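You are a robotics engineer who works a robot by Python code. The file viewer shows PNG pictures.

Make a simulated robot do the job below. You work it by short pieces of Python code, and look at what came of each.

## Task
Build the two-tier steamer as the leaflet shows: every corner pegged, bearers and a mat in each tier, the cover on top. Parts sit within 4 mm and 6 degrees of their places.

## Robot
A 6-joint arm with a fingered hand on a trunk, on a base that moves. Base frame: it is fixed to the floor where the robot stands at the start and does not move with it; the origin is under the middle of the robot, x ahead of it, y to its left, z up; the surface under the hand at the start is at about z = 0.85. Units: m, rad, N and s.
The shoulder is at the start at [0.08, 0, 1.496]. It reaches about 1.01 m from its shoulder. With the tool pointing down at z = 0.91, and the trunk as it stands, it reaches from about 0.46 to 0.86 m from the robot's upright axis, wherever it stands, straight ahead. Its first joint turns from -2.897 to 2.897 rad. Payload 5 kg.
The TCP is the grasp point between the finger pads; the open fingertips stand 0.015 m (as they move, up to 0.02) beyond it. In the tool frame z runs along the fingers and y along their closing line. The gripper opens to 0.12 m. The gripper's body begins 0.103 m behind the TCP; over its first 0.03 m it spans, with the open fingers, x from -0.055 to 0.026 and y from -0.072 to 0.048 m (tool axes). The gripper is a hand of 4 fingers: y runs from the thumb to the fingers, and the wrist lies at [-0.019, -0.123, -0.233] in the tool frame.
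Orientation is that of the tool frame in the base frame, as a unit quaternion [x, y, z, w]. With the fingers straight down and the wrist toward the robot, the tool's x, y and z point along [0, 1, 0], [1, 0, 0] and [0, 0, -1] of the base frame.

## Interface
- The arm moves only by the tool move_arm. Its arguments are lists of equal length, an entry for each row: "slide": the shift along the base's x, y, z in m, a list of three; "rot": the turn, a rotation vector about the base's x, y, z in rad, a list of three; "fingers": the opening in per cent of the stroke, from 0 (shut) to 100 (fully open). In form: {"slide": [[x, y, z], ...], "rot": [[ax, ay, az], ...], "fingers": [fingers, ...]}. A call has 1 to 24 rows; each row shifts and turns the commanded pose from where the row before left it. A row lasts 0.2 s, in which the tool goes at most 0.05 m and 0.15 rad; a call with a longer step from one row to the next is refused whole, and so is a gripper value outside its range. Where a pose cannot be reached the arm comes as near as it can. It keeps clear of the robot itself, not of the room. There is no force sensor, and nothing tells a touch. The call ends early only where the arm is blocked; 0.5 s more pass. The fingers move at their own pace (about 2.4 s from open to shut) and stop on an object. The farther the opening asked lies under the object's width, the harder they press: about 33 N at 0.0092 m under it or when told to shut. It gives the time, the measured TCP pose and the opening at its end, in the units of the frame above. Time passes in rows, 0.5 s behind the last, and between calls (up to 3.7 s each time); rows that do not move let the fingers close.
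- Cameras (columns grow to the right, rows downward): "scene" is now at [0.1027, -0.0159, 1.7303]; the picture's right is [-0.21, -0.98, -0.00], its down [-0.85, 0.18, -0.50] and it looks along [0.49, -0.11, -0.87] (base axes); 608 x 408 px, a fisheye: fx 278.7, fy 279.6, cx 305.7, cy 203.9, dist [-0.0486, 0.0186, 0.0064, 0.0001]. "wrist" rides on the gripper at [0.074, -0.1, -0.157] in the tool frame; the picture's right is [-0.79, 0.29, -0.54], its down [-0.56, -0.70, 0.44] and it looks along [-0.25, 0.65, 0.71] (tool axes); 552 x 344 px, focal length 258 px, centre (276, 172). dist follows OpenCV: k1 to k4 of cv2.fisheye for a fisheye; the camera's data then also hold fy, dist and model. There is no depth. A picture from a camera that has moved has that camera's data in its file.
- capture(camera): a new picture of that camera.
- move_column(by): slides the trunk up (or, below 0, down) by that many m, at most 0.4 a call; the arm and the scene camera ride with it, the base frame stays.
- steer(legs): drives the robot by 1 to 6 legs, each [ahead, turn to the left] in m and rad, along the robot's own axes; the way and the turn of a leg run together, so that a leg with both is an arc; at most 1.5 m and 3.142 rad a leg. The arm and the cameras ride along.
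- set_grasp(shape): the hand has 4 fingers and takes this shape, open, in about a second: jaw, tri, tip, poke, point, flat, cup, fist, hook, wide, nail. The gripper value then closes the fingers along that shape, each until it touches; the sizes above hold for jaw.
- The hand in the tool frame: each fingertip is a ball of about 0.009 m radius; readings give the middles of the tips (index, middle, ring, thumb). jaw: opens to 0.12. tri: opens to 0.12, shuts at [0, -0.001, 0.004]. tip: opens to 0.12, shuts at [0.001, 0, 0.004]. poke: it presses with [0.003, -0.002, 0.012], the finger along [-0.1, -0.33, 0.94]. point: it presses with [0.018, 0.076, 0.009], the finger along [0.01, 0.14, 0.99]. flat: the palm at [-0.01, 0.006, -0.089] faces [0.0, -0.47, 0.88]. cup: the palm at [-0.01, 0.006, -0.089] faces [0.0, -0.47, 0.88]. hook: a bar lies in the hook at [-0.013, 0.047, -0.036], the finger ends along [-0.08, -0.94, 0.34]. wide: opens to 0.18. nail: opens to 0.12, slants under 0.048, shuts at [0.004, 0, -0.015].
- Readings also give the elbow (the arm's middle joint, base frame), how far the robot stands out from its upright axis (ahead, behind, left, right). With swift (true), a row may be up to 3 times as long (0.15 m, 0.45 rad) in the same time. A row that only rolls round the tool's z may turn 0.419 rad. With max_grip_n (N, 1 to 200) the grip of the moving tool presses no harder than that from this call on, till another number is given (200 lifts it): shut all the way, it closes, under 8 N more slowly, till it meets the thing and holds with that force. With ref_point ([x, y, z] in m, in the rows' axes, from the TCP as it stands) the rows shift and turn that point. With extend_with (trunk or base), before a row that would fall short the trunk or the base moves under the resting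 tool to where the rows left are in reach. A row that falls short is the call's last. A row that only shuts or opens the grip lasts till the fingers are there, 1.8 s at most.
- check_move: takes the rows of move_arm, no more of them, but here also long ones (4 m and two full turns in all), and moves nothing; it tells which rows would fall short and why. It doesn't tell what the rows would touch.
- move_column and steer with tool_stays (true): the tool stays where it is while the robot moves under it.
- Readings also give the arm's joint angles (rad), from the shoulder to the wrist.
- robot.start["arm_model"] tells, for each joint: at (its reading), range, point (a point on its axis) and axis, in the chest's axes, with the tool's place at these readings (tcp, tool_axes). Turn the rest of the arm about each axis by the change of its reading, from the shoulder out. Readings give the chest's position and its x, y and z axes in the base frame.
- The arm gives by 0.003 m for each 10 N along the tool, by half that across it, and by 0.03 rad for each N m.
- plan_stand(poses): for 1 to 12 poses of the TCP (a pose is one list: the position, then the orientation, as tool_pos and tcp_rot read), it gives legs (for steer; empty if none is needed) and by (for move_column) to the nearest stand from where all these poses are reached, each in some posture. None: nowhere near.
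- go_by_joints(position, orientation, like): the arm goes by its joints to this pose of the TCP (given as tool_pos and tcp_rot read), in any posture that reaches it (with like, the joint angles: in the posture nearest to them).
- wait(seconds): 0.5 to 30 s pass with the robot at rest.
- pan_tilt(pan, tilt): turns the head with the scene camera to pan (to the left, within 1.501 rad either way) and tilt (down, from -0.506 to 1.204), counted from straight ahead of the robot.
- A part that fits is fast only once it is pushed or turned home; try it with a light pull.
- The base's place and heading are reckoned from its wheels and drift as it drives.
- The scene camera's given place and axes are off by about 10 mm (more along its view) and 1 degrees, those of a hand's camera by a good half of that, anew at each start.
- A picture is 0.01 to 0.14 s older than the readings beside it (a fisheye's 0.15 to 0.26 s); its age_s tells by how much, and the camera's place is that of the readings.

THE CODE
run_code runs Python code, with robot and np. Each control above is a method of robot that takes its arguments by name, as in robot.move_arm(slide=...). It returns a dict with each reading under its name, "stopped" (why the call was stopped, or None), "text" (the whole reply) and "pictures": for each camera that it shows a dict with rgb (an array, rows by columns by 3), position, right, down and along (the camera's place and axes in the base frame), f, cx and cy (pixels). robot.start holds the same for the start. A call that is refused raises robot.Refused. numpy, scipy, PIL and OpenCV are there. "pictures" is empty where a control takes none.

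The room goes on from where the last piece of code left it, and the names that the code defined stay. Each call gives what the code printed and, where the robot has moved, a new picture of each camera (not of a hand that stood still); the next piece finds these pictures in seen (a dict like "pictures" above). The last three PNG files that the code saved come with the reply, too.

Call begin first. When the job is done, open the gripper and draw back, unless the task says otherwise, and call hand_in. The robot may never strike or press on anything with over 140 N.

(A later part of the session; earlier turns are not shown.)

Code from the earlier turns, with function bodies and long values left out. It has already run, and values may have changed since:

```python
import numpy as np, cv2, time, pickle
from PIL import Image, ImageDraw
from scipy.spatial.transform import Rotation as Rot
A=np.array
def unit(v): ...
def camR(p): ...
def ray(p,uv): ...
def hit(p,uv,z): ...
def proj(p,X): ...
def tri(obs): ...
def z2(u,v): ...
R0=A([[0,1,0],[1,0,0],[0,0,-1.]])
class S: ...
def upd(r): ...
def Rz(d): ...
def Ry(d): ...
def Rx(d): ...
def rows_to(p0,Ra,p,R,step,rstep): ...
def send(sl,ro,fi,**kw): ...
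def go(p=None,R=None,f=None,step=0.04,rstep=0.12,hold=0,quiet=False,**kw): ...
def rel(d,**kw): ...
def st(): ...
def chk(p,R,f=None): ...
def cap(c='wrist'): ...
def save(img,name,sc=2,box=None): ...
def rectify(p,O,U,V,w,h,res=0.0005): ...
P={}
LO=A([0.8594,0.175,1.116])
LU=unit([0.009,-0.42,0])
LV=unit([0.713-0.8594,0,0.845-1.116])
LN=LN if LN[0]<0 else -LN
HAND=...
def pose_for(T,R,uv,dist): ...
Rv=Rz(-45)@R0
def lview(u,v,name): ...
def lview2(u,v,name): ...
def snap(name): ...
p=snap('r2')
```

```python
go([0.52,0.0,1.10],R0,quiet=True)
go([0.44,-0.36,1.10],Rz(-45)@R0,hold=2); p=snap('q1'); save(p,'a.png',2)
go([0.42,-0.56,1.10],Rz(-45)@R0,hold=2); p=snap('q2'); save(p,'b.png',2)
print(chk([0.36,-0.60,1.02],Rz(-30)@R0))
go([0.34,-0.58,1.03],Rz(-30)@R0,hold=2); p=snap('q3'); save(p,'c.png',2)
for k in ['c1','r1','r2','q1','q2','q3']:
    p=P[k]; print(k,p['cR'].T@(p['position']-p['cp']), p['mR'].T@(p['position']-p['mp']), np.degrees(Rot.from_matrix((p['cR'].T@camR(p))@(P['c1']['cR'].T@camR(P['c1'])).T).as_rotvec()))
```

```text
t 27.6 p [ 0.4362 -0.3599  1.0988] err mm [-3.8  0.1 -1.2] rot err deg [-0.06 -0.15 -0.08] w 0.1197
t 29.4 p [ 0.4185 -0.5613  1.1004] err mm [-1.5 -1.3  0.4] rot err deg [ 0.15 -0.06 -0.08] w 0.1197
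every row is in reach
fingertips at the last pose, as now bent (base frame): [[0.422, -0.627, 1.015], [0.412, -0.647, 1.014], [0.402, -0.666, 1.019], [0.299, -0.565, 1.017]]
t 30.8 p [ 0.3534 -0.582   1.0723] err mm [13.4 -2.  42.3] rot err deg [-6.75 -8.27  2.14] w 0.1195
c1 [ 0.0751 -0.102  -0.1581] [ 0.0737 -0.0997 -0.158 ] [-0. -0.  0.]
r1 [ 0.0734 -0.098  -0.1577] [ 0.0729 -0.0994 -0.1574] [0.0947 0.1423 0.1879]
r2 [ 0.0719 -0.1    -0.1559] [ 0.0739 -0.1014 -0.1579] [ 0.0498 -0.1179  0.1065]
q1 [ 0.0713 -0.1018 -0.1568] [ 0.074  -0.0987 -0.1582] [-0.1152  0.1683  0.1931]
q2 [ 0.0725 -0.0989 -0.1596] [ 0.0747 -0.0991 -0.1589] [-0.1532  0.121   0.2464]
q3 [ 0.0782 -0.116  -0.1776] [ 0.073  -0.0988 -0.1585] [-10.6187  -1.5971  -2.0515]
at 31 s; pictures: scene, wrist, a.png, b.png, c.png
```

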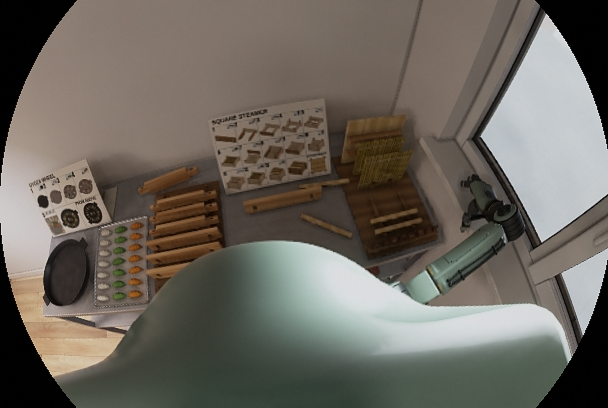

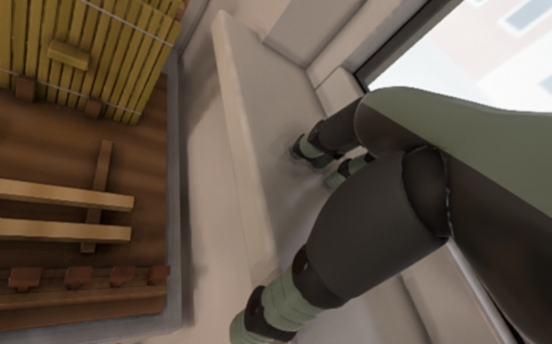

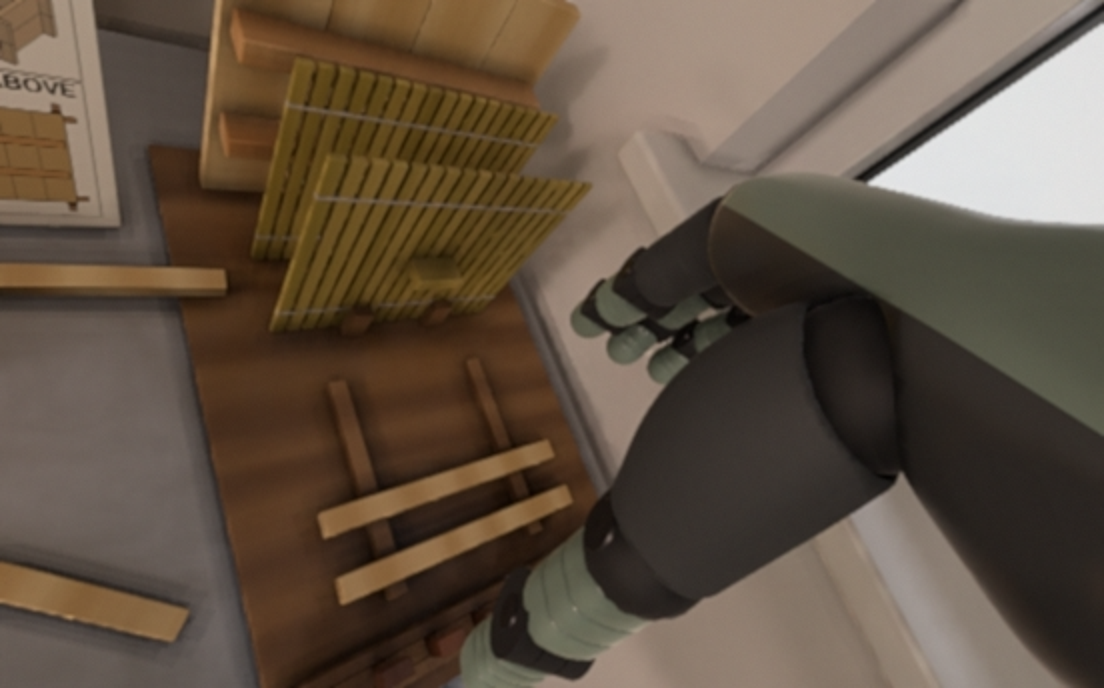

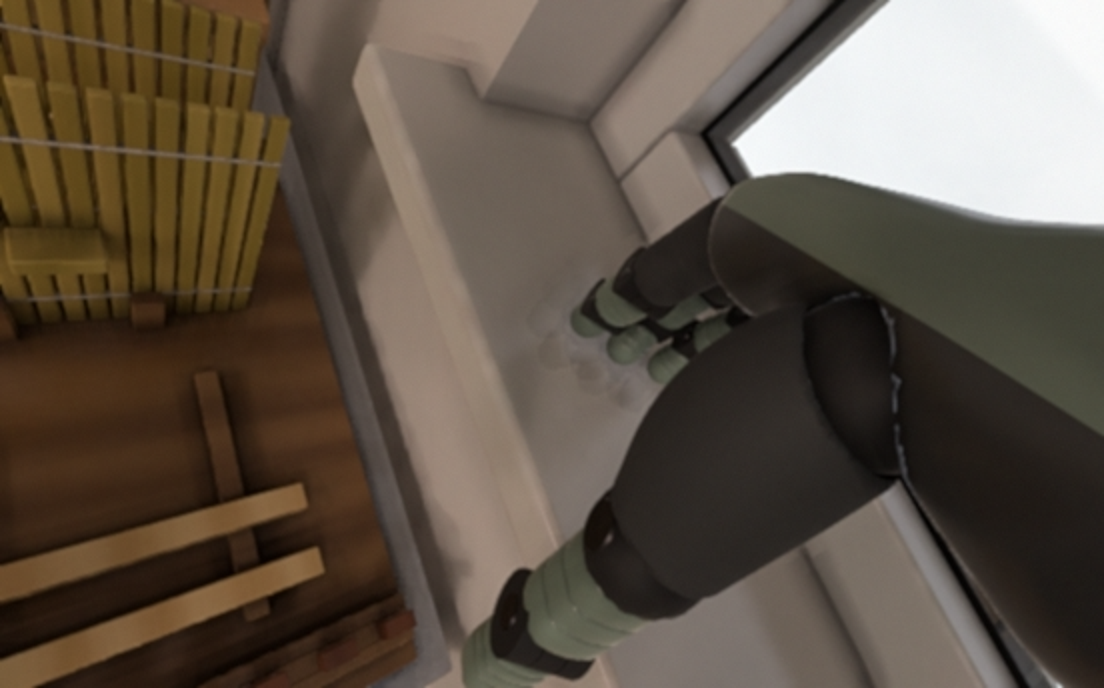

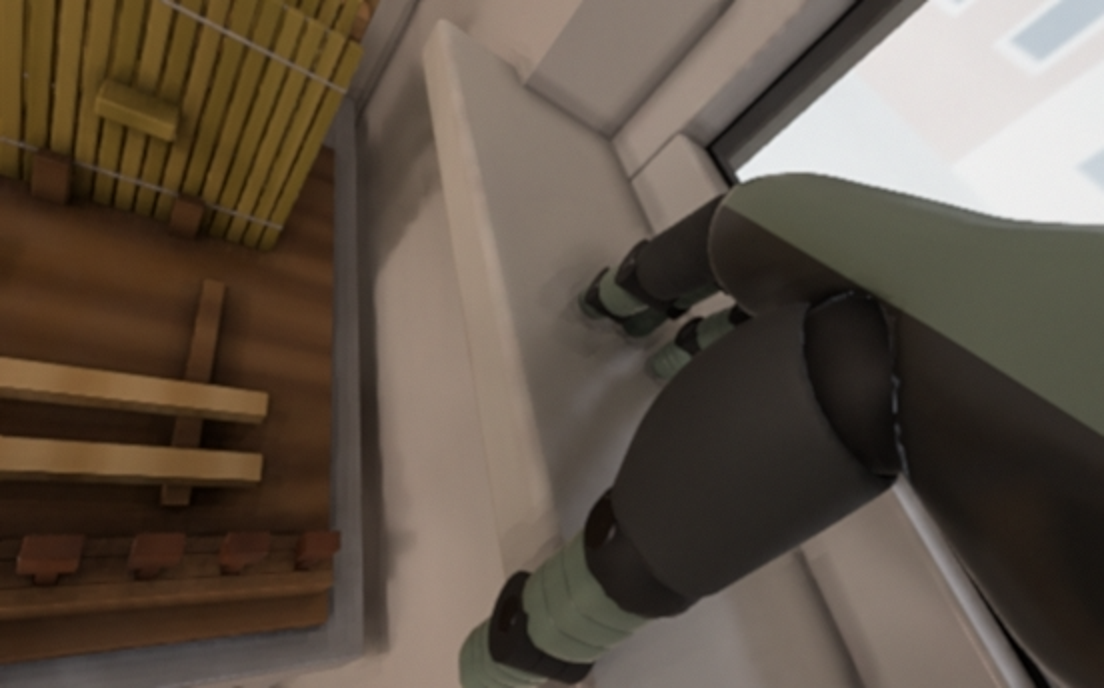

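```python
print(S.r['text'])
r=upd(robot.move_arm(slide=[[0,0,0.04],[0,0,0.04],[0,0,0.02],[0,0,0],[0,0,0]],rot=[[0,0,0]]*5,fingers=[100]*5))
print(r['text'])
print(S.cp+A([0,0,0.1]), np.degrees(Rot.from_matrix(S.R@S.cR.T).as_rotvec()))
```

```text
clock: 30.8
tool_pos: [0.3534, -0.582, 1.0723]
tcp_rot: [0.853, 0.514, 0.033, 0.087]
grip_width: 0.1195
shape: jaw
fingertips: [[0.0092, 0.0755, 0.001], [-0.0155, 0.084, -0.0004], [-0.037, 0.071, -0.0002], [0.0011, -0.0699, 0.0021]]
joint angles: [1.337, 0.473, 0.0, 1.585, 0.574, -1.445, -0.75]
elbow: [0.1291, -0.2143, 1.1495]
joints allow a turn about the tool's z of: [2.793, -1.396]
trunk travel left (down, up): [-0.775, 0.065]
robot x, y, heading: [-0.0004, -0.0014, 0.003]
stands out: [0.44, 0.296, 0.338, 0.662]
chest position: [-0.0009, 0.0075, 1.4958]
chest axes: [[1.0, 0.0004, 0.0007], [-0.0004, 1.0, -0.0058], [-0.0007, 0.0058, 1.0]]
head pan, tilt: [-0.213, 1.047]
clock: 32.3
tool_pos: [0.3388, -0.5775, 1.1288]
tcp_rot: [0.865, 0.501, -0.002, -0.001]
grip_width: 0.1133
shape: jaw
fingertips: [[0.0062, 0.0636, 0.0062], [-0.0159, 0.0692, 0.0058], [-0.0347, 0.069, -0.0007], [-0.0002, -0.0686, 0.0018]]
joint angles: [1.307, 0.599, 0.0, 1.641, 0.442, -1.735, -0.6]
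elbow: [0.1485, -0.2537, 1.1834]
joints allow a turn about the tool's z of: [1.92, -0.873]
trunk travel left (down, up): [-0.775, 0.065]
robot x, y, heading: [-0.0005, -0.0014, 0.003]
stands out: [0.418, 0.296, 0.338, 0.66]
chest position: [-0.0008, 0.0005, 1.4966]
chest axes: [[1.0, 0.0001, 0.0], [-0.0001, 1.0, -0.0003], [0.0, 0.0003, 1.0]]
head pan, tilt: [-0.213, 1.047]
[ 0.34 -0.58  1.13] [-0.0154  0.2559  0.1581]
at 32 s; pictures: scene, wrist
```

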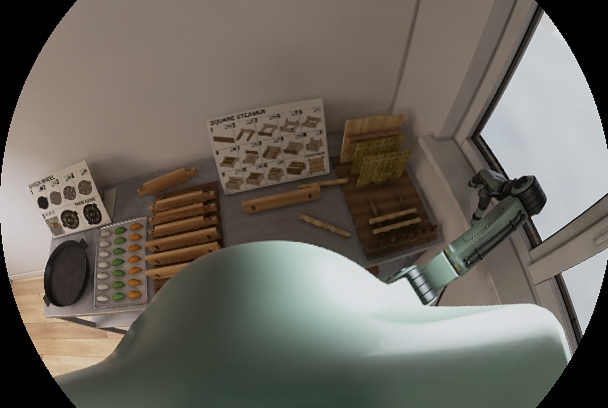

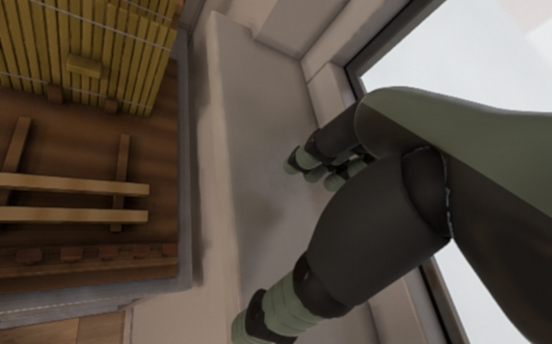

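```python
S.cp=S.cp+A([0,0,0.1])
LOG=[]
def snap(name):
    p=dict(cap()); p['cp']=S.cp.copy(); p['cR']=S.cR.copy(); p['mp']=S.p.copy(); p['mR']=S.R.copy(); p['j']=S.r['joint angles']; p['chest']=S.r['chest position']; P[name]=p; return p
print('sill corner',tri([(P['q1'],(637/2,132/2)),(P['q2'],(368/2,45/2)),(seen['wrist'],(214,12))]))
print('sill low corner',tri([(P['q1'],(618/2,155/2)),(P['q2'],(353/2,80/2)),(seen['wrist'],(206,28))]))
zs=tri([(P['q1'],(637/2,132/2)),(P['q2'],(368/2,45/2)),(seen['wrist'],(214,12))])[0][2]
print(hit(P['q2'],(560/2,545/2),zs))
print('mat1 TR',tri([(P['q1'],(591/2,184/2)),(P['q2'],(289/2,119/2))]))
print('mat2 TR',tri([(P['q1'],(556/2,117/2)),(P['q2'],(263/2,24/2))]))
print('cover TR',tri([(P['q1'],(577/2,8/2)),(seen['scene'],(402,115))]))
go([0.45,-0.35,1.15],R0,quiet=True)
go([0.52,-0.1,1.12],R0,quiet=True)
views=[([0.55,-0.12,1.10],R0),([0.55,-0.05,1.02],Rz(-25)@R0),([0.58,-0.14,1.02],Rz(20)@R0),([0.50,-0.08,1.05],Ry(-20)@Rz(-20)@R0),
([0.55,0.05,1.05],Rz(-60)@R0),([0.55,0.02,1.10],Rx(-20)@Rz(-40)@R0),([0.55,-0.05,1.05],Rx(20)@Rz(-30)@R0),([0.58,-0.1,1.08],Ry(15)@Rz(-10)@R0),([0.46,-0.12,1.0],Rz(-10)@R0),([0.6,-0.14,1.12],Rz(35)@R0)]
for i,(p,R) in enumerate(views):
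    H=A(p)+HAND@R.T
    print('clear',((H-LO)@LN).min().round(3),H[:,2].min().round(3),end=' ')
    go(p,R,hold=3); snap('k%d'%i)
def sheet(names,fn,cols=3,sc=1):
    ims=[P[n]['rgb'] if isinstance(n,str) else n for n in names]
    while len(ims)%cols: ims.append(np.zeros_like(ims[0]))
    save(np.vstack([np.hstack(ims[i:i+cols]) for i in range(0,len(ims),cols)]),fn,sc)
sheet(['k%d'%i for i in range(9)],'a.png')
```

```text
sill corner (array([ 0.652 , -0.5551,  1.0832]), [[0.2, -0.6], [0.5, 0.5], [-0.5, 0.3]])
sill low corner (array([ 0.6493, -0.5527,  1.0603]), [[-0.2, -0.3], [0.5, 1.9], [-0.0, -1.1]])
[ 0.3874 -0.5622  1.0832]
mat1 TR (array([ 0.6224, -0.5157,  1.0525]), [[0.0, -0.2], [-0.0, 0.4]])
mat2 TR (array([ 0.6914, -0.5165,  1.0497]), [[0.2, -0.9], [-0.1, 1.4]])
cover TR (array([ 0.7232, -0.497 ,  1.1158]), [[-2.8, -3.5], [1.4, 0.8]])
clear 0.186 1.086 t 39.5 p [ 0.5502 -0.1208  1.1008] err mm [ 0.2 -0.8  0.8] rot err deg [-0.24  0.24 -0.08] w 0.1133
clear 0.143 1.006 t 41.0 p [ 0.5483 -0.0503  1.0214] err mm [-1.7 -0.3  1.4] rot err deg [-0.03  0.25 -0.07] w 0.1133
clear 0.109 1.006 t 43.3 p [ 0.5787 -0.1424  1.0207] err mm [-1.3 -2.4  0.7] rot err deg [-0.25  0.04  0.2 ] w 0.1133
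clear 0.218 1.004 t 45.1 p [ 0.5025 -0.0814  1.0485] err mm [ 2.5 -1.4 -1.5] rot err deg [-0.07  0.46  1.5 ] w 0.1133
clear 0.177 1.036 t 47.4 p [0.5538 0.0491 1.0495] err mm [ 3.8 -0.9 -0.5] rot err deg [0.63 0.29 1.43] w 0.1133
clear 0.192 1.062 t 49.1 p [0.5515 0.019  1.0994] err mm [ 1.5 -1.  -0.6] rot err deg [0.51 1.43 1.22] w 0.1133
clear 0.156 1.004 t 51.2 p [ 0.553  -0.052   1.0489] err mm [ 3.  -2.  -1.1] rot err deg [0.51 0.17 1.34] w 0.1133
clear 0.141 1.043 t 52.9 p [ 0.5813 -0.101   1.0778] err mm [ 1.3 -1.  -2.2] rot err deg [0.56 0.96 1.08] w 0.1133
clear 0.214 0.986 t 54.6 p [ 0.4611 -0.121   0.9964] err mm [ 1.1 -1.  -3.6] rot err deg [0.2  0.47 1.4 ] w 0.1133
clear 0.136 1.106 t 56.9 p [ 0.6036 -0.1428  1.1204] err mm [ 3.6 -2.8  0.4] rot err deg [-0.4   0.72  1.36] w 0.1133
at 57 s; pictures: scene, wrist, a.png
```

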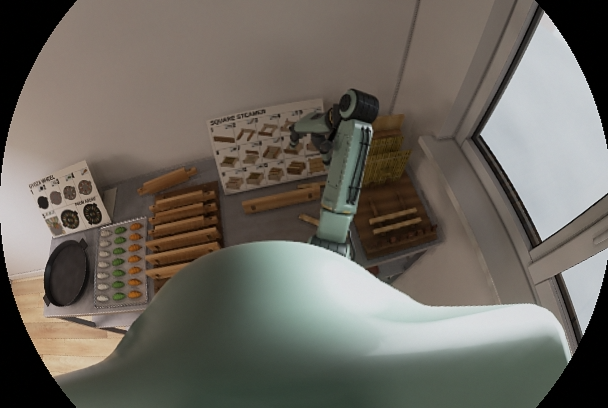

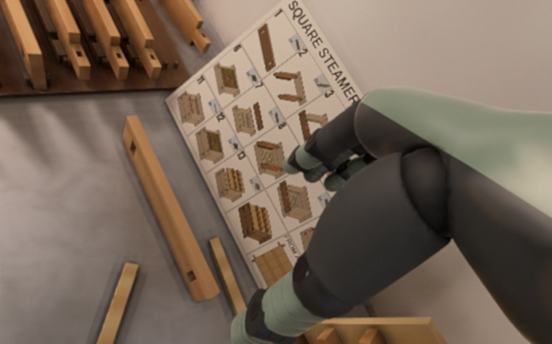

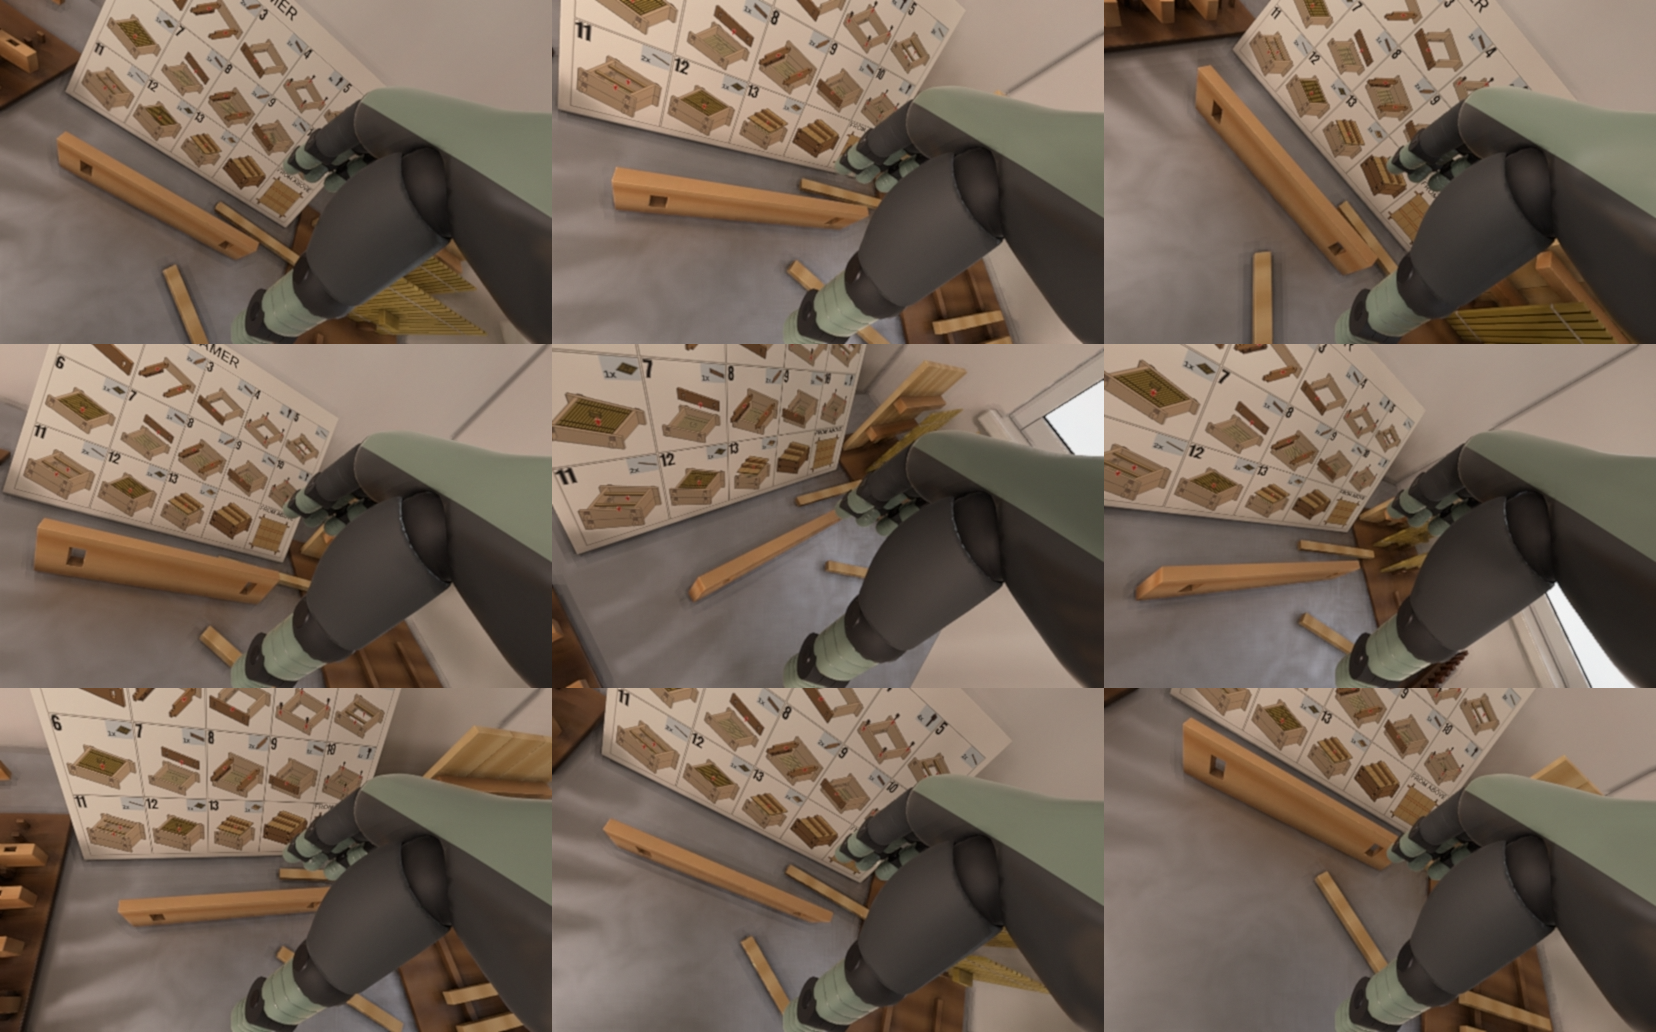

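```python
print(S.r['text']); print(list(S.r.keys()))
for i in range(10): print(i,P['k%d'%i]['j'],P['k%d'%i]['chest'])
print(chk([0.50,-0.08,1.05],Ry(-20)@Rz(-20)@R0))
go(f=0,quiet=True); print(S.r['text'])
go(f=100,quiet=True); print(S.r['fingertips'],S.w)
```

```text
clock: 56.9
tool_pos: [0.6036, -0.1428, 1.1204]
tcp_rot: [0.451, 0.892, -0.006, -0.004]
grip_width: 0.1133
shape: jaw
fingertips: [[0.0062, 0.0636, 0.0062], [-0.0159, 0.0692, 0.0058], [-0.0354, 0.07, 0.0003], [-0.0002, -0.0686, 0.0018]]
joint angles: [0.48, 0.475, 0.0, 1.848, 0.606, -1.943, -0.778]
elbow: [0.2759, -0.1023, 1.1551]
joints allow a turn about the tool's z of: [1.92, -0.175]
trunk travel left (down, up): [-0.775, 0.065]
robot x, y, heading: [-0.0005, -0.0014, 0.003]
stands out: [0.699, 0.296, 0.338, 0.338]
chest position: [0.001, -0.0002, 1.495]
chest axes: [[1.0, 0.0, -0.0005], [0.0, 1.0, 0.0003], [0.0005, -0.0003, 1.0]]
head pan, tilt: [-0.213, 1.047]
['stopped', 'text', 'clock', 'tool_pos', 'tcp_rot', 'grip_width', 'shape', 'fingertips', 'joint angles', 'elbow', "joints allow a turn about the tool's z of", 'trunk travel left (down, up)', 'robot x, y, heading', 'stands out', 'chest position', 'chest axes', 'head pan, tilt', 'pictures']
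0 [0.379, 0.204, 0.0, 2.215, 0.225, -1.805, -0.255] [-0.0001, 0.0007, 1.4961]
1 [0.044, 0.028, 0.0, 2.157, -0.234, -1.581, 0.318] [-0.0002, 0.0005, 1.4961]
2 [0.473, 0.227, 0.0, 1.897, 0.456, -1.642, -0.681] [-0.0002, 0.0006, 1.4961]
3 [0.267, -0.286, 0.0, 2.37, 0.037, -1.112, 0.098] [0.0005, 0.0004, 1.4965]
4 [-0.342, 0.215, 0.0, 2.012, -0.682, -1.976, 1.005] [-0.0001, -0.0002, 1.4955]
5 [-0.4, 0.199, 0.0, 2.096, -0.901, -1.861, 0.506] [-0.0004, -0.0005, 1.4955]
6 [0.257, 0.11, 0.0, 2.155, 0.143, -1.735, 0.405] [-0.0003, -0.0003, 1.496]
7 [0.229, 0.372, 0.0, 1.958, -0.005, -1.957, -0.091] [-0.0006, -0.0001, 1.496]
8 [0.442, -0.152, 0.0, 2.269, 0.173, -1.504, -0.248] [-0.0006, 0.0006, 1.4958]
9 [0.48, 0.475, 0.0, 1.848, 0.606, -1.943, -0.778] [0.001, -0.0002, 1.495]
every row is in reach
fingertips at the last pose, as now bent (base frame): [[0.563, -0.096, 1.063], [0.561, -0.119, 1.064], [0.554, -0.138, 1.067], [0.441, -0.061, 1.025]]
clock: 64.4
tool_pos: [0.6034, -0.1428, 1.1205]
tcp_rot: [0.451, 0.892, -0.006, -0.004]
grip_width: 0.027
shape: jaw
fingertips: [[0.0076, 0.0619, 0.006], [-0.014, 0.0042, 0.0052], [-0.036, 0.0128, 0.0013], [0.0016, -0.0075, 0.0033]]
joint angles: [0.48, 0.475, 0.0, 1.847, 0.606, -1.941, -0.778]
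elbow: [0.2759, -0.1023, 1.1551]
joints allow a turn about the tool's z of: [1.92, -0.175]
trunk travel left (down, up): [-0.775, 0.065]
robot x, y, heading: [-0.0005, -0.0014, 0.003]
stands out: [0.679, 0.296, 0.338, 0.338]
chest position: [-0.0006, 0.0006, 1.4961]
chest axes: [[1.0, 0.0, -0.0001], [0.0, 1.0, 0.0001], [0.0001, -0.0001, 1.0]]
head pan, tilt: [-0.213, 1.047]
[[0.0081, 0.0634, 0.0063], [-0.015, 0.0689, 0.0047], [-0.0362, 0.07, 0.0007], [-0.0005, -0.0689, 0.0027]] 0.1125
at 70 s; pictures: scene, wrist
```

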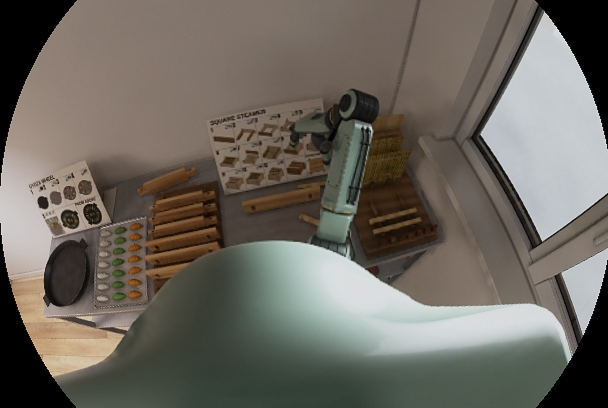

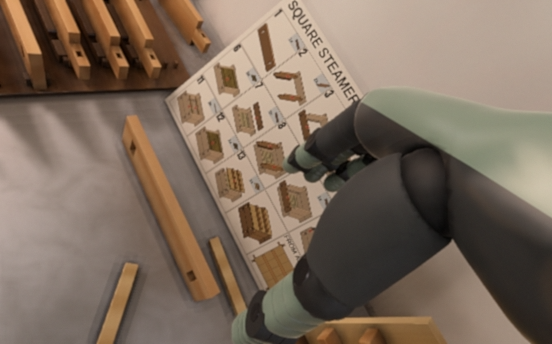

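```python
go([0.52,-0.1,1.12],R0)
a=cap()['rgb']
r=upd(robot.set_grasp(shape='flat')); print(r['fingertips'],r['grip_width']); b=cap()['rgb']
r=upd(robot.set_grasp(shape='jaw')); print(r['fingertips'],r['grip_width']); c=cap()['rgb']
go(f=0,quiet=True); print(S.r['fingertips'],S.w); d=cap()['rgb']
go(f=100,quiet=True); print(S.r['fingertips'],S.w)
sheet([a,b,c,d],'a.png',2,1.3)
```

```text
t 73.4 p [ 0.5229 -0.1025  1.1191] err mm [ 2.9 -2.5 -0.9] rot err deg [-0.08  0.57  1.46] w 0.1125
[[0.0141, 0.1084, -0.0209], [-0.0144, 0.1237, -0.0211], [-0.0421, 0.115, -0.0261], [0.0558, 0.0649, -0.0558]] 0.0
[[0.008, 0.0689, 0.003], [-0.0141, 0.0699, 0.004], [-0.0359, 0.0722, -0.0004], [0.0061, -0.0643, 0.0041]] 0.1142
[[0.0079, 0.0044, 0.005], [-0.014, 0.0031, 0.0041], [-0.0348, 0.0054, -0.0004], [0.0001, -0.0067, 0.0025]] 0.0
[[0.0079, 0.0677, 0.0035], [-0.0153, 0.0687, 0.0054], [-0.0361, 0.0702, -0.0008], [-0.0004, -0.0698, 0.0019]] 0.1184
at 81 s; pictures: scene, wrist, a.png
```

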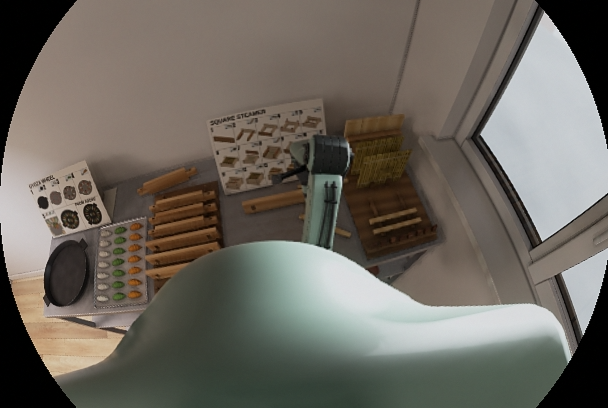

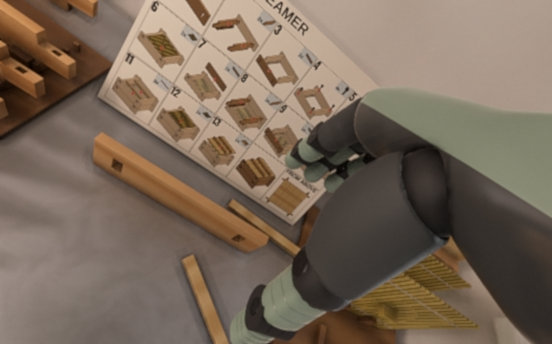

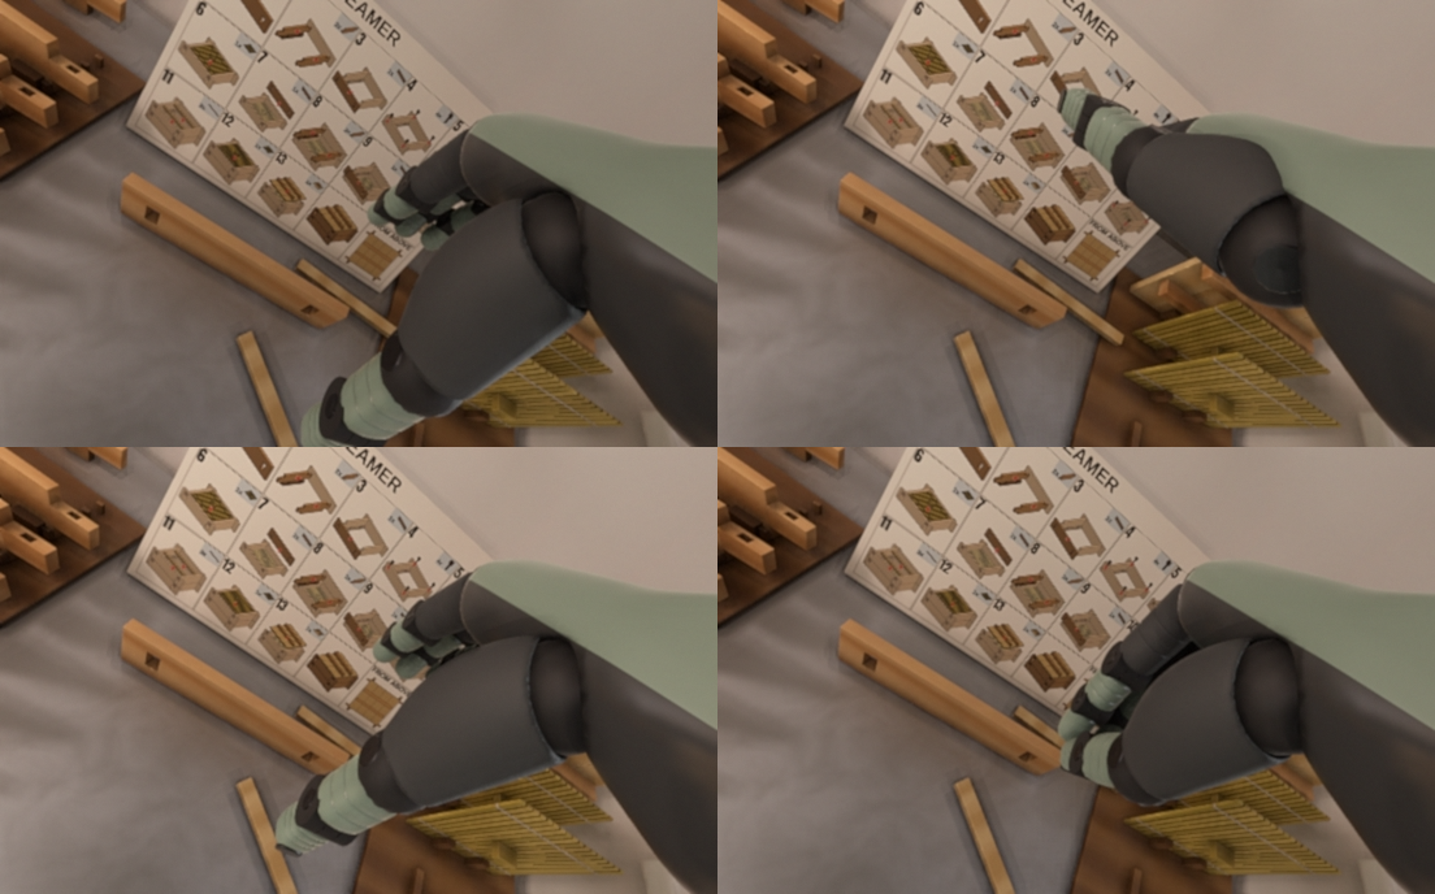

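```python
from scipy.optimize import least_squares
from scipy.sparse import lil_matrix
names=['l0','l1','l2','l3','l4','l5','l6','c1']+['k%d'%i for i in range(10)]
res=0.0005
handmask=np.full((344,552),255,np.uint8)
cv2.fillPoly(handmask,[A([[222,344],[228,310],[255,275],[290,245],[300,195],[278,165],[285,140],[355,85],[400,80],[552,105],[552,344]],np.int32)],0)
handmask[:3]=0;handmask[-3:]=0;handmask[:,:3]=0;handmask[:,-3:]=0
O=LO+0.0*LU+0.0*LV
RECT={};MASK={}
for n in names:
    p=P[n]; g=cv2.cvtColor(rectify(p,O,LU,LV,0.42,0.31,res),cv2.COLOR_RGB2GRAY).astype(np.float32)
    q=dict(p); q['rgb']=handmask; m=rectify(q,O,LU,LV,0.42,0.31,res)>250
    RECT[n]=g; MASK[n]=m
def norm(g,m):
    mf=m.astype(np.float32); lo=cv2.GaussianBlur(g*mf,(0,0),14)/(cv2.GaussianBlur(mf,(0,0),14)+1e-3)
    return cv2.GaussianBlur(np.where(m,g/(lo+1)-1,0).astype(np.float32),(0,0),1.5)
NR={n:norm(RECT[n],MASK[n]) for n in names}
hw=22; sr=22
def match(a,b,x,y):
    H,W=NR[a].shape
    if x<hw or y<hw or x>=W-hw or y>=H-hw: return None
    if not MASK[a][y-hw:y+hw+1,x-hw:x+hw+1].all(): return None
    T=NR[a][y-hw:y+hw+1,x-hw:x+hw+1]
    x0,y0=max(0,x-hw-sr),max(0,y-hw-sr)
    I=NR[b][y0:y+hw+sr+1,x0:x+hw+sr+1]
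    c=cv2.matchTemplate(I,T,cv2.TM_CCOEFF_NORMED); j,i=np.unravel_index(c.argmax(),c.shape)
    if c[j,i]<0.88 or i in(0,c.shape[1]-1) or j in(0,c.shape[0]-1): return None
    X,Y=x0+i+hw,y0+j+hw
    if not MASK[b][Y-hw:Y+hw+1,X-hw:X+hw+1].all(): return None
    dx=0.5*(c[j,i-1]-c[j,i+1])/(c[j,i-1]-2*c[j,i]+c[j,i+1]); dy=0.5*(c[j-1,i]-c[j+1,i])/(c[j-1,i]-2*c[j,i]+c[j+1,i])
    return X+dx,Y+dy
obs=[];pts=[]
for ref in ['k3','k0','l2','l5','k6']:
    mk=cv2.erode(MASK[ref].astype(np.uint8),np.ones((2*hw+3,2*hw+3),np.uint8))
    cs=cv2.goodFeaturesToTrack(NR[ref],45,0.08,30,mask=mk,blockSize=15).reshape(-1,2).astype(int)
    for x,y in cs:
        o=[(ref,(x,y))]+[(n,match(ref,n,x,y)) for n in names if n!=ref]
        o=[(n,m) for n,m in o if m is not None]
        if len(o)>=4:
            for n,m in o: obs.append((names.index(n),len(pts),*proj(P[n],O+m[0]*res*LU+m[1]*res*LV)))
            pts.append((x*res,y*res))
obs=A(obs); pts=A(pts); print(len(pts),len(obs),np.bincount(obs[:,0].astype(int)))
vi=obs[:,0].astype(int); pi=obs[:,1].astype(int); NV=len(names)
C0=A([P[n]['position'] for n in names]); RC0=Rot.from_matrix(A([camR(P[n]) for n in names]))
# true cam = given cam * X (6), plus per view noise
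def unpack(x): return x[:6],x[6:9],x[9:11],x[11:11+6*NV].reshape(NV,6),x[11+6*NV:].reshape(-1,2)
def resid(x,sp=0.0013,sr_=0.003):
    X,pl,intr,dv,pp=unpack(x)
    Rc=Rot.from_rotvec(dv[:,3:])*RC0*Rot.from_rotvec(X[3:]); C=C0+RC0.apply(X[:3])+dv[:,:3]
    W=O+pp[:,:1]*LU+pp[:,1:]*LV+(pl[0]+pl[1]*pp[:,:1]+pl[2]*pp[:,1:])*LN
    c=Rc[vi].inv().apply(W[pi]-C[vi]); n=c[:,:2]/c[:,2:]; r2=(n**2).sum(1,keepdims=True)
    uv=258*(1+intr[0])*n*(1+intr[1]*r2)+A([276,172])
    return np.r_[((uv-obs[:,2:])/0.2).ravel(),(dv[:,:3]/sp).ravel(),(dv[:,3:]/sr_).ravel(),X[:3]/0.006,X[3:]/0.012,intr/0.02]
x0=np.r_[np.zeros(11+6*NV),pts.ravel()]
sol=least_squares(resid,x0,loss='soft_l1',x_scale=0.001,max_nfev=30)
X,pl,intr,dv,pp=unpack(sol.x)
rr=resid(sol.x)[:2*len(obs)]*0.2
cov=np.linalg.inv(sol.jac.T@sol.jac)
print('rms px',rr.std(),np.median(abs(rr)));print('X',X[:3]*1000,np.degrees(X[3:]),'sd',np.sqrt(np.diag(cov))[:3]*1000,np.degrees(np.sqrt(np.diag(cov))[3:6]));print(pl,intr,np.sqrt(np.diag(cov))[9:11])
for n,d in zip(names,dv): print(n,np.round(d[:3]*1000,1),np.round(np.degrees(d[3:]),2))
```

```text
179 1591 [ 97  14  40  28  30  83  74  70 146 115  82 146  99 169 131 118  55  94]
rms px 0.09699622956232627 0.05262732097277478
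X [-1.9461  2.9502 -1.4882] [-0.0377  0.2219  0.3634] sd [2.338  2.1878 3.4722] [0.1668 0.1633 0.2013]
[ 0.0025 -0.0033  0.0168] [-0.005  -0.0032] [0.0018 0.0011]
l0 [ 1.9  0.2 -1.1] [-0.01 -0.05  0.08]
l1 [7.2 1.4 2. ] [ 0.06 -0.11  0.03]
l2 [ 7.2 -2.8  1.9] [-0.03 -0.1   0.03]
l3 [ 6.4 -8.2  2.9] [-0.21 -0.09  0.07]
l4 [ 4.6  3.4 -1.8] [ 0.22 -0.1  -0.08]
l5 [ 5.6 -4.  -3.7] [ 0.03 -0.   -0.03]
l6 [ 4.1 -4.8 -2.2] [-0.15 -0.12 -0.18]
c1 [-5.6 -4.4 -1.1] [-0.11  0.1  -0.1 ]
k0 [-3.2 -1.1  2.5] [-0.08 -0.01  0.03]
k1 [-0.7  1.1 -2. ] [ 0.07 -0.    0.01]
k2 [-3.4 -3.3 -1.4] [-0.16  0.01 -0.02]
k3 [-5.8 -0.4 -1.2] [-0.15  0.03 -0.02]
k4 [-0.6  2.4  0.1] [ 0.28 -0.12 -0.05]
k5 [-3.1  2.5  1.7] [ 0.1  -0.18 -0.04]
k6 [-1.7  0.4 -1. ] [-0.02 -0.   -0.03]
k7 [-1.3 -1.5  0. ] [ 0.02 -0.09 -0.04]
k8 [-7.3 -0.3 -2.3] [-0.06  0.14 -0.02]
k9 [-2.1 -2.8  4.2] [-0.15 -0.13  0.02]
at 81 s; pictures: none, as the robot has not moved
```

```python
def gn(fun,x0,it=10,eps=1e-6,verbose=False):
    x=A(x0,float).copy()
    for k in range(it):
        r=fun(x); J=np.stack([(fun(x+eps*e)-r)/eps for e in np.eye(len(x))],1)
        dx=np.linalg.lstsq(J,-r,rcond=None)[0]; x=x+dx
        if verbose: print(k,(r**2).sum(),abs(dx).max())
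        if abs(dx).max()<1e-7: break
    return x,np.linalg.pinv(J.T@J)
keep=np.abs(rr.reshape(-1,2)).max(1)<0.35
obs=obs[keep]; vi=vi[keep]; pi=pi[keep]
xs,cov=gn(resid,x0,8,verbose=True)
X,pl,intr,dv,pp=unpack(xs)
rr=resid(xs)[:2*len(obs)]*0.2
print('rms px',rr.std());print('X',X[:3]*1000,np.degrees(X[3:]),'sd',np.sqrt(np.diag(cov))[:3]*1000,np.degrees(np.sqrt(np.diag(cov))[3:6]));print(pl,intr,np.sqrt(np.diag(cov))[9:11])
for n,d in zip(names,dv): print(n,np.round(d[:3]*1000,1),np.round(np.degrees(d[3:]),2))
```

```text
0 968144.9987451474 0.029178287021270705
1 5033.7256441030995 0.0016757560432800996
2 474.57988736523674 1.1062010176900433e-05
3 474.51233001464664 6.825122200216702e-08
rms px 0.07591798462162506
X [-3.5811  1.3653  4.699 ] [-0.0551  0.3116 -0.05  ] sd [1.2452 1.2321 1.7985] [0.1113 0.1167 0.1266]
[ 0.0101 -0.003   0.0283] [ 0.0003 -0.0004] [0.0015 0.0009]
l0 [ 0.9 -0.6 -0.3] [-0.01  0.12  0.05]
l1 [ 0.5 -0.2 -0.5] [-0.03  0.04 -0.1 ]
l2 [ 0.8  1.6 -0. ] [-0.04  0.05  0.  ]
l3 [0.  0.  1.4] [-0.07  0.03  0.09]
l4 [-0.1 -0.4  0.7] [ 0.01  0.01 -0.09]
l5 [ 0.8 -0.6  0. ] [0.03 0.07 0.04]
l6 [ 0.3  1.  -0.1] [-0.05 -0.01 -0.1 ]
c1 [ 0.1 -0.5  0.2] [ 0.04 -0.03 -0.08]
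k0 [-0.2  0.7  0.4] [ 0.04 -0.    0.07]
k1 [ 0.9  0.  -0.1] [0.06 0.02 0.07]
k2 [-0.4 -1.  -0.4] [ 0.05 -0.01  0.02]
k3 [-0.7  0.6 -1.5] [-0.13 -0.04  0.01]
k4 [-0.6 -1.2  0.2] [ 0.08 -0.09  0.01]
k5 [-1.1 -0.9  0.7] [-0.05 -0.01  0.02]
k6 [-0.2  0.5 -1.3] [-0.    0.05 -0.04]
k7 [-0.6 -0.4 -0.4] [ 0.06 -0.05 -0.03]
k8 [-0.3  0.7  0.5] [0.04 0.02 0.05]
k9 [-0.   0.6  0.4] [ 0.03 -0.05 -0.05]
at 81 s; pictures: none, as the robot has not moved
```

```python
kk=[n for n in P if 'mR' in P[n]]
MR=Rot.from_matrix(A([P[n]['mR'].T@camR(P[n]) for n in kk])).mean(); MP=np.mean([P[n]['mR'].T@(P[n]['position']-P[n]['mp']) for n in kk],0)
print(MR.as_matrix(),MP)
MRn=MR.as_matrix(); MPn=A([0.074,-0.1,-0.157])
Rc=Rot.from_rotvec(dv[:,3:])*RC0; C=C0+dv[:,:3]
for i,n in enumerate(names):
    if 'cp' in P[n]:
        Rt=Rc[i].as_matrix()@MRn.T; pt=C[i]-Rt@MPn
        print(n,'vs cmd',np.round((pt-P[n]['cp'])*1000,1),np.round(np.degrees(Rot.from_matrix(P[n]['cR'].T@Rt).as_rotvec()),2),' vs read',np.round((pt-P[n]['mp'])*1000,1),np.round(np.degrees(Rot.from_matrix(P[n]['mR'].T@Rt).as_rotvec()),2))
a=[cap() for i in range(3)]
for p in a: print(p['position'],p['along'],p['age_s'])
print(np.abs(a[0]['rgb'].astype(int)-a[1]['rgb']).mean())
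for i in range(4):
    r=upd(robot.wait(seconds=0.5)); print(r['tool_pos'],r['tcp_rot'],r['joint angles'],r['chest position'],cap()['position'])
```

```text
[[-0.789  -0.5601 -0.2525]
 [ 0.2884 -0.7005  0.6528]
 [-0.5425  0.4423  0.7142]] [ 0.0738 -0.0994 -0.1576]
c1 vs cmd [-1.9  0.6  1.3] [ 0.06 -0.07 -0.12]  vs read [ 0.2 -0.6  1. ] [0.06 0.09 0.04]
k0 vs cmd [ 0.4 -0.4  0.9] [ 0.18 -0.13  0.13]  vs read [0.2 0.4 0.1] [-0.07  0.12  0.05]
k1 vs cmd [-1.2 -0.7  0.9] [ 0.27 -0.05  0.08]  vs read [ 0.5 -0.4 -0.5] [0.05 0.08 0.01]
k2 vs cmd [ 0.1 -1.5  0.2] [-0.08 -0.25 -0.23]  vs read [ 1.4  0.9 -0.5] [-0.21 -0.02 -0.02]
k3 vs cmd [ 2.2 -1.6 -1.2] [ 0.54  0.05 -1.45]  vs read [-0.3 -0.2  0.3] [-0.04 -0.21 -0.02]
k4 vs cmd [ 3.7 -2.3 -1. ] [ 0.7   0.11 -1.46]  vs read [-0.1 -1.4 -0.5] [ 0.    0.04 -0.03]
k5 vs cmd [ 2.6 -1.5 -0.2] [ 1.   -0.11 -1.5 ]  vs read [ 1.1 -0.5  0.4] [-0.04  0.1   0.13]
k6 vs cmd [ 2.3 -1.6 -1. ] [ 0.8   0.07 -1.28]  vs read [-0.7  0.4  0.1] [ 0.01 -0.06 -0.08]
k7 vs cmd [ 1.2 -2.3 -1.6] [ 0.86  0.2  -1.25]  vs read [-0.1 -1.3  0.6] [-0.13  0.1  -0.07]
k8 vs cmd [ 1.5 -1.6 -2.5] [ 0.63  0.14 -1.45]  vs read [ 0.4 -0.6  1.1] [ 0.13  0.02 -0.05]
k9 vs cmd [ 5.2 -1.6  0.2] [ 0.84  0.21 -1.42]  vs read [ 1.6  1.2 -0.2] [ 0.02  0.12 -0.06]
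[ 0.424  -0.0323  1.2765] [ 0.6523 -0.2364 -0.7201] 0.077
[ 0.424  -0.0323  1.2765] [ 0.6523 -0.2364 -0.7201] 0.077
[ 0.424  -0.0323  1.2765] [ 0.6523 -0.2364 -0.7201] 0.077
1.6101719610156162
[0.5227, -0.1023, 1.1192] [0.698, 0.716, -0.005, -0.003] [0.37, 0.185, 0.0, 2.32, 0.244, -1.897, -0.246] [-0.0006, 0.0006, 1.4961] [ 0.424  -0.0323  1.2765]
[0.5227, -0.1023, 1.1192] [0.698, 0.716, -0.005, -0.003] [0.37, 0.185, 0.0, 2.32, 0.244, -1.897, -0.246] [-0.0006, 0.0006, 1.4961] [ 0.424  -0.0323  1.2765]
[0.5227, -0.1023, 1.1192] [0.698, 0.716, -0.005, -0.003] [0.37, 0.185, 0.0, 2.32, 0.244, -1.897, -0.246] [-0.0006, 0.0006, 1.4961] [ 0.424  -0.0323  1.2765]
[0.5226, -0.1023, 1.1192] [0.698, 0.716, -0.005, -0.003] [0.37, 0.185, 0.0, 2.32, 0.244, -1.897, -0.246] [-0.0006, 0.0006, 1.4961] [ 0.424  -0.0323  1.2765]
at 83 s; pictures: scene, wrist
```

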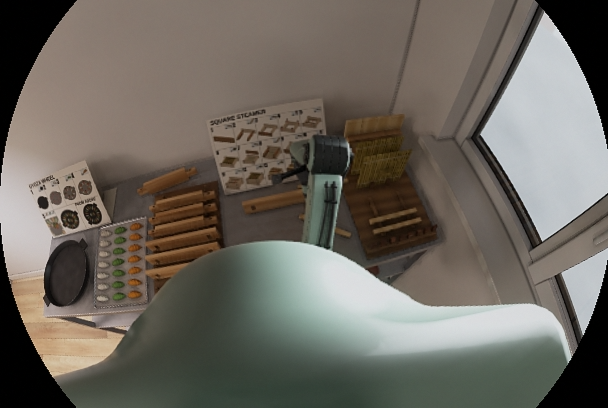

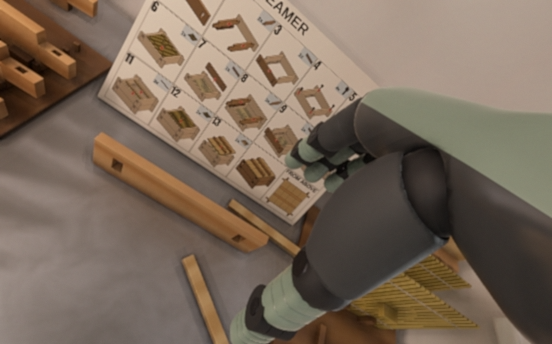

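```python
geo_src=r'''
class CAL: pass
CAL.MR=A([[-0.789,-0.5601,-0.2525],[0.2884,-0.7005,0.6528],[-0.5425,0.4423,0.7142]]); CAL.MR=Rot.from_matrix(CAL.MR).as_matrix()
CAL.MP=A([0.0738,-0.0994,-0.1576])
CAL.X=A([-0.00358,0.00137,0.0047,*np.radians([-0.055,0.31,-0.05])])
def toolpose(p):
    Rc=Rot.from_matrix(camR(p)).as_matrix(); Rt=Rc@CAL.MR.T; pt=A(p['position'])-Rt@CAL.MP
    if 'mp' in p and np.linalg.norm(pt-p['mp'])<0.005:
        Rt=Rot.from_matrix(A([Rt,p['mR']])).mean(weights=[0.65,0.35]).as_matrix()
        pt=0.5*(A(p['position'])-Rt@CAL.MP+p['mp'])
    return pt,Rt
def cor(p,X=None):
    if isinstance(p,str): p=P[p]
    if p.get('model')=='fisheye' or p.get('cor'): return p
    X=CAL.X if X is None else X
    pt,Rt=toolpose(p); Rc=Rt@CAL.MR; c=pt+Rt@CAL.MP+Rc@X[:3]; Rc=Rc@Rot.from_rotvec(X[3:]).as_matrix()
    if 'W' in p:
        Wr,Wt=p['W']; c=Wr@c+Wt; Rc=Wr@Rc; pt=Wr@pt+Wt; Rt=Wr@Rt
    q=dict(p); q.update(position=c,right=Rc[:,0],down=Rc[:,1],along=Rc[:,2],cor=True,tp=pt,tR=Rt); return q
def T3(*o):
    X,e=tri([(cor(n),uv) for n,uv in o]); return X,e
'''
exec(geo_src); open('geo.py','w').write(geo_src)
print('TLF',T3(('k0',(58,138)),('k1',(61,176)),('k2',(94,70)),('k3',(36,186)),('k8',(79,38))))
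print('TLB',T3(('k0',(65,132)),('k1',(62,168)),('k2',(106,66)),('k3',(39,175)),('k8',(85,31))))
print('BLF',T3(('k0',(59,161)),('k1',(61,207)),('k2',(93,106)),('k3',(36,224)),('k8',(79,80))))
def top(n,x0,x1,y0,y1,z,res=0.0004):
    # picture: up = +x, left = +y
    return rectify(cor(n),[x1,y1,z],[0,-1,0],[-1,0,0],y1-y0,x1-x0,res)
def front(n,x,y0,y1,z0,z1,res=0.0004):
    return rectify(cor(n),[x,y1,z1],[0,-1,0],[0,0,-1],y1-y0,z1-z0,res)
def grid(img,u0,v0,du,dv,step=0.01,res=0.0004,lab=2):
    im=Image.fromarray(img); d=ImageDraw.Draw(im,'RGBA'); H,W=img.shape[:2]
    for ax,(a0,da,N) in enumerate([(u0,du,W),(v0,dv,H)]):
        a1=a0+da*res*N
        for k in range(int(np.ceil(min(a0,a1)/step)),int(np.floor(max(a0,a1)/step))+1):
            q=(k*step-a0)/(da*res)
            col=(0,255,255,90 if k%lab==0 else 35)
            d.line([(q,0),(q,H)] if ax==0 else [(0,q),(W,q)],fill=col)
            if k%lab==0: d.text((q+1,0) if ax==0 else (0,q-10),'%d'%round(k*step*1000),fill=(255,255,0,255))
    return np.asarray(im)
def gtop(n,x0,x1,y0,y1,z,res=0.0004,step=0.01): return grid(top(n,x0,x1,y0,y1,z,res),y1,x1,-1,-1,step,res)
def gfront(n,x,y0,y1,z0,z1,res=0.0004,step=0.01): return grid(front(n,x,y0,y1,z0,z1,res),y1,z1,-1,-1,step,res)
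```

```text
TLF (array([0.6042, 0.0993, 0.914 ]), [[-0.7, -0.4], [-1.9, 2.9], [2.6, 0.1], [1.1, -0.5], [-0.2, -0.2]])
TLB (array([0.6143, 0.0999, 0.9168]), [[-1.3, -1.2], [-0.1, -1.0], [-0.3, 0.2], [2.8, 1.6], [-0.7, -0.4]])
BLF (array([0.6023, 0.0984, 0.8546]), [[0.2, 1.7], [1.7, -1.6], [-0.2, -0.7], [-2.0, -0.3], [-0.1, 0.3]])
at 83 s; pictures: none, as the robot has not moved
```

```python
save(np.vstack([gfront(n,0.603,-0.19,0.12,0.84,0.93,0.00025) for n in ['c1','k3','k2']]),'a.png',1)
save(np.hstack([gtop(n,0.36,0.90,0.16,0.60,0.922,0.0006) for n in ['r1','r2']]),'b.png',1)
```

```text
at 83 s; pictures: a.png, b.png
```

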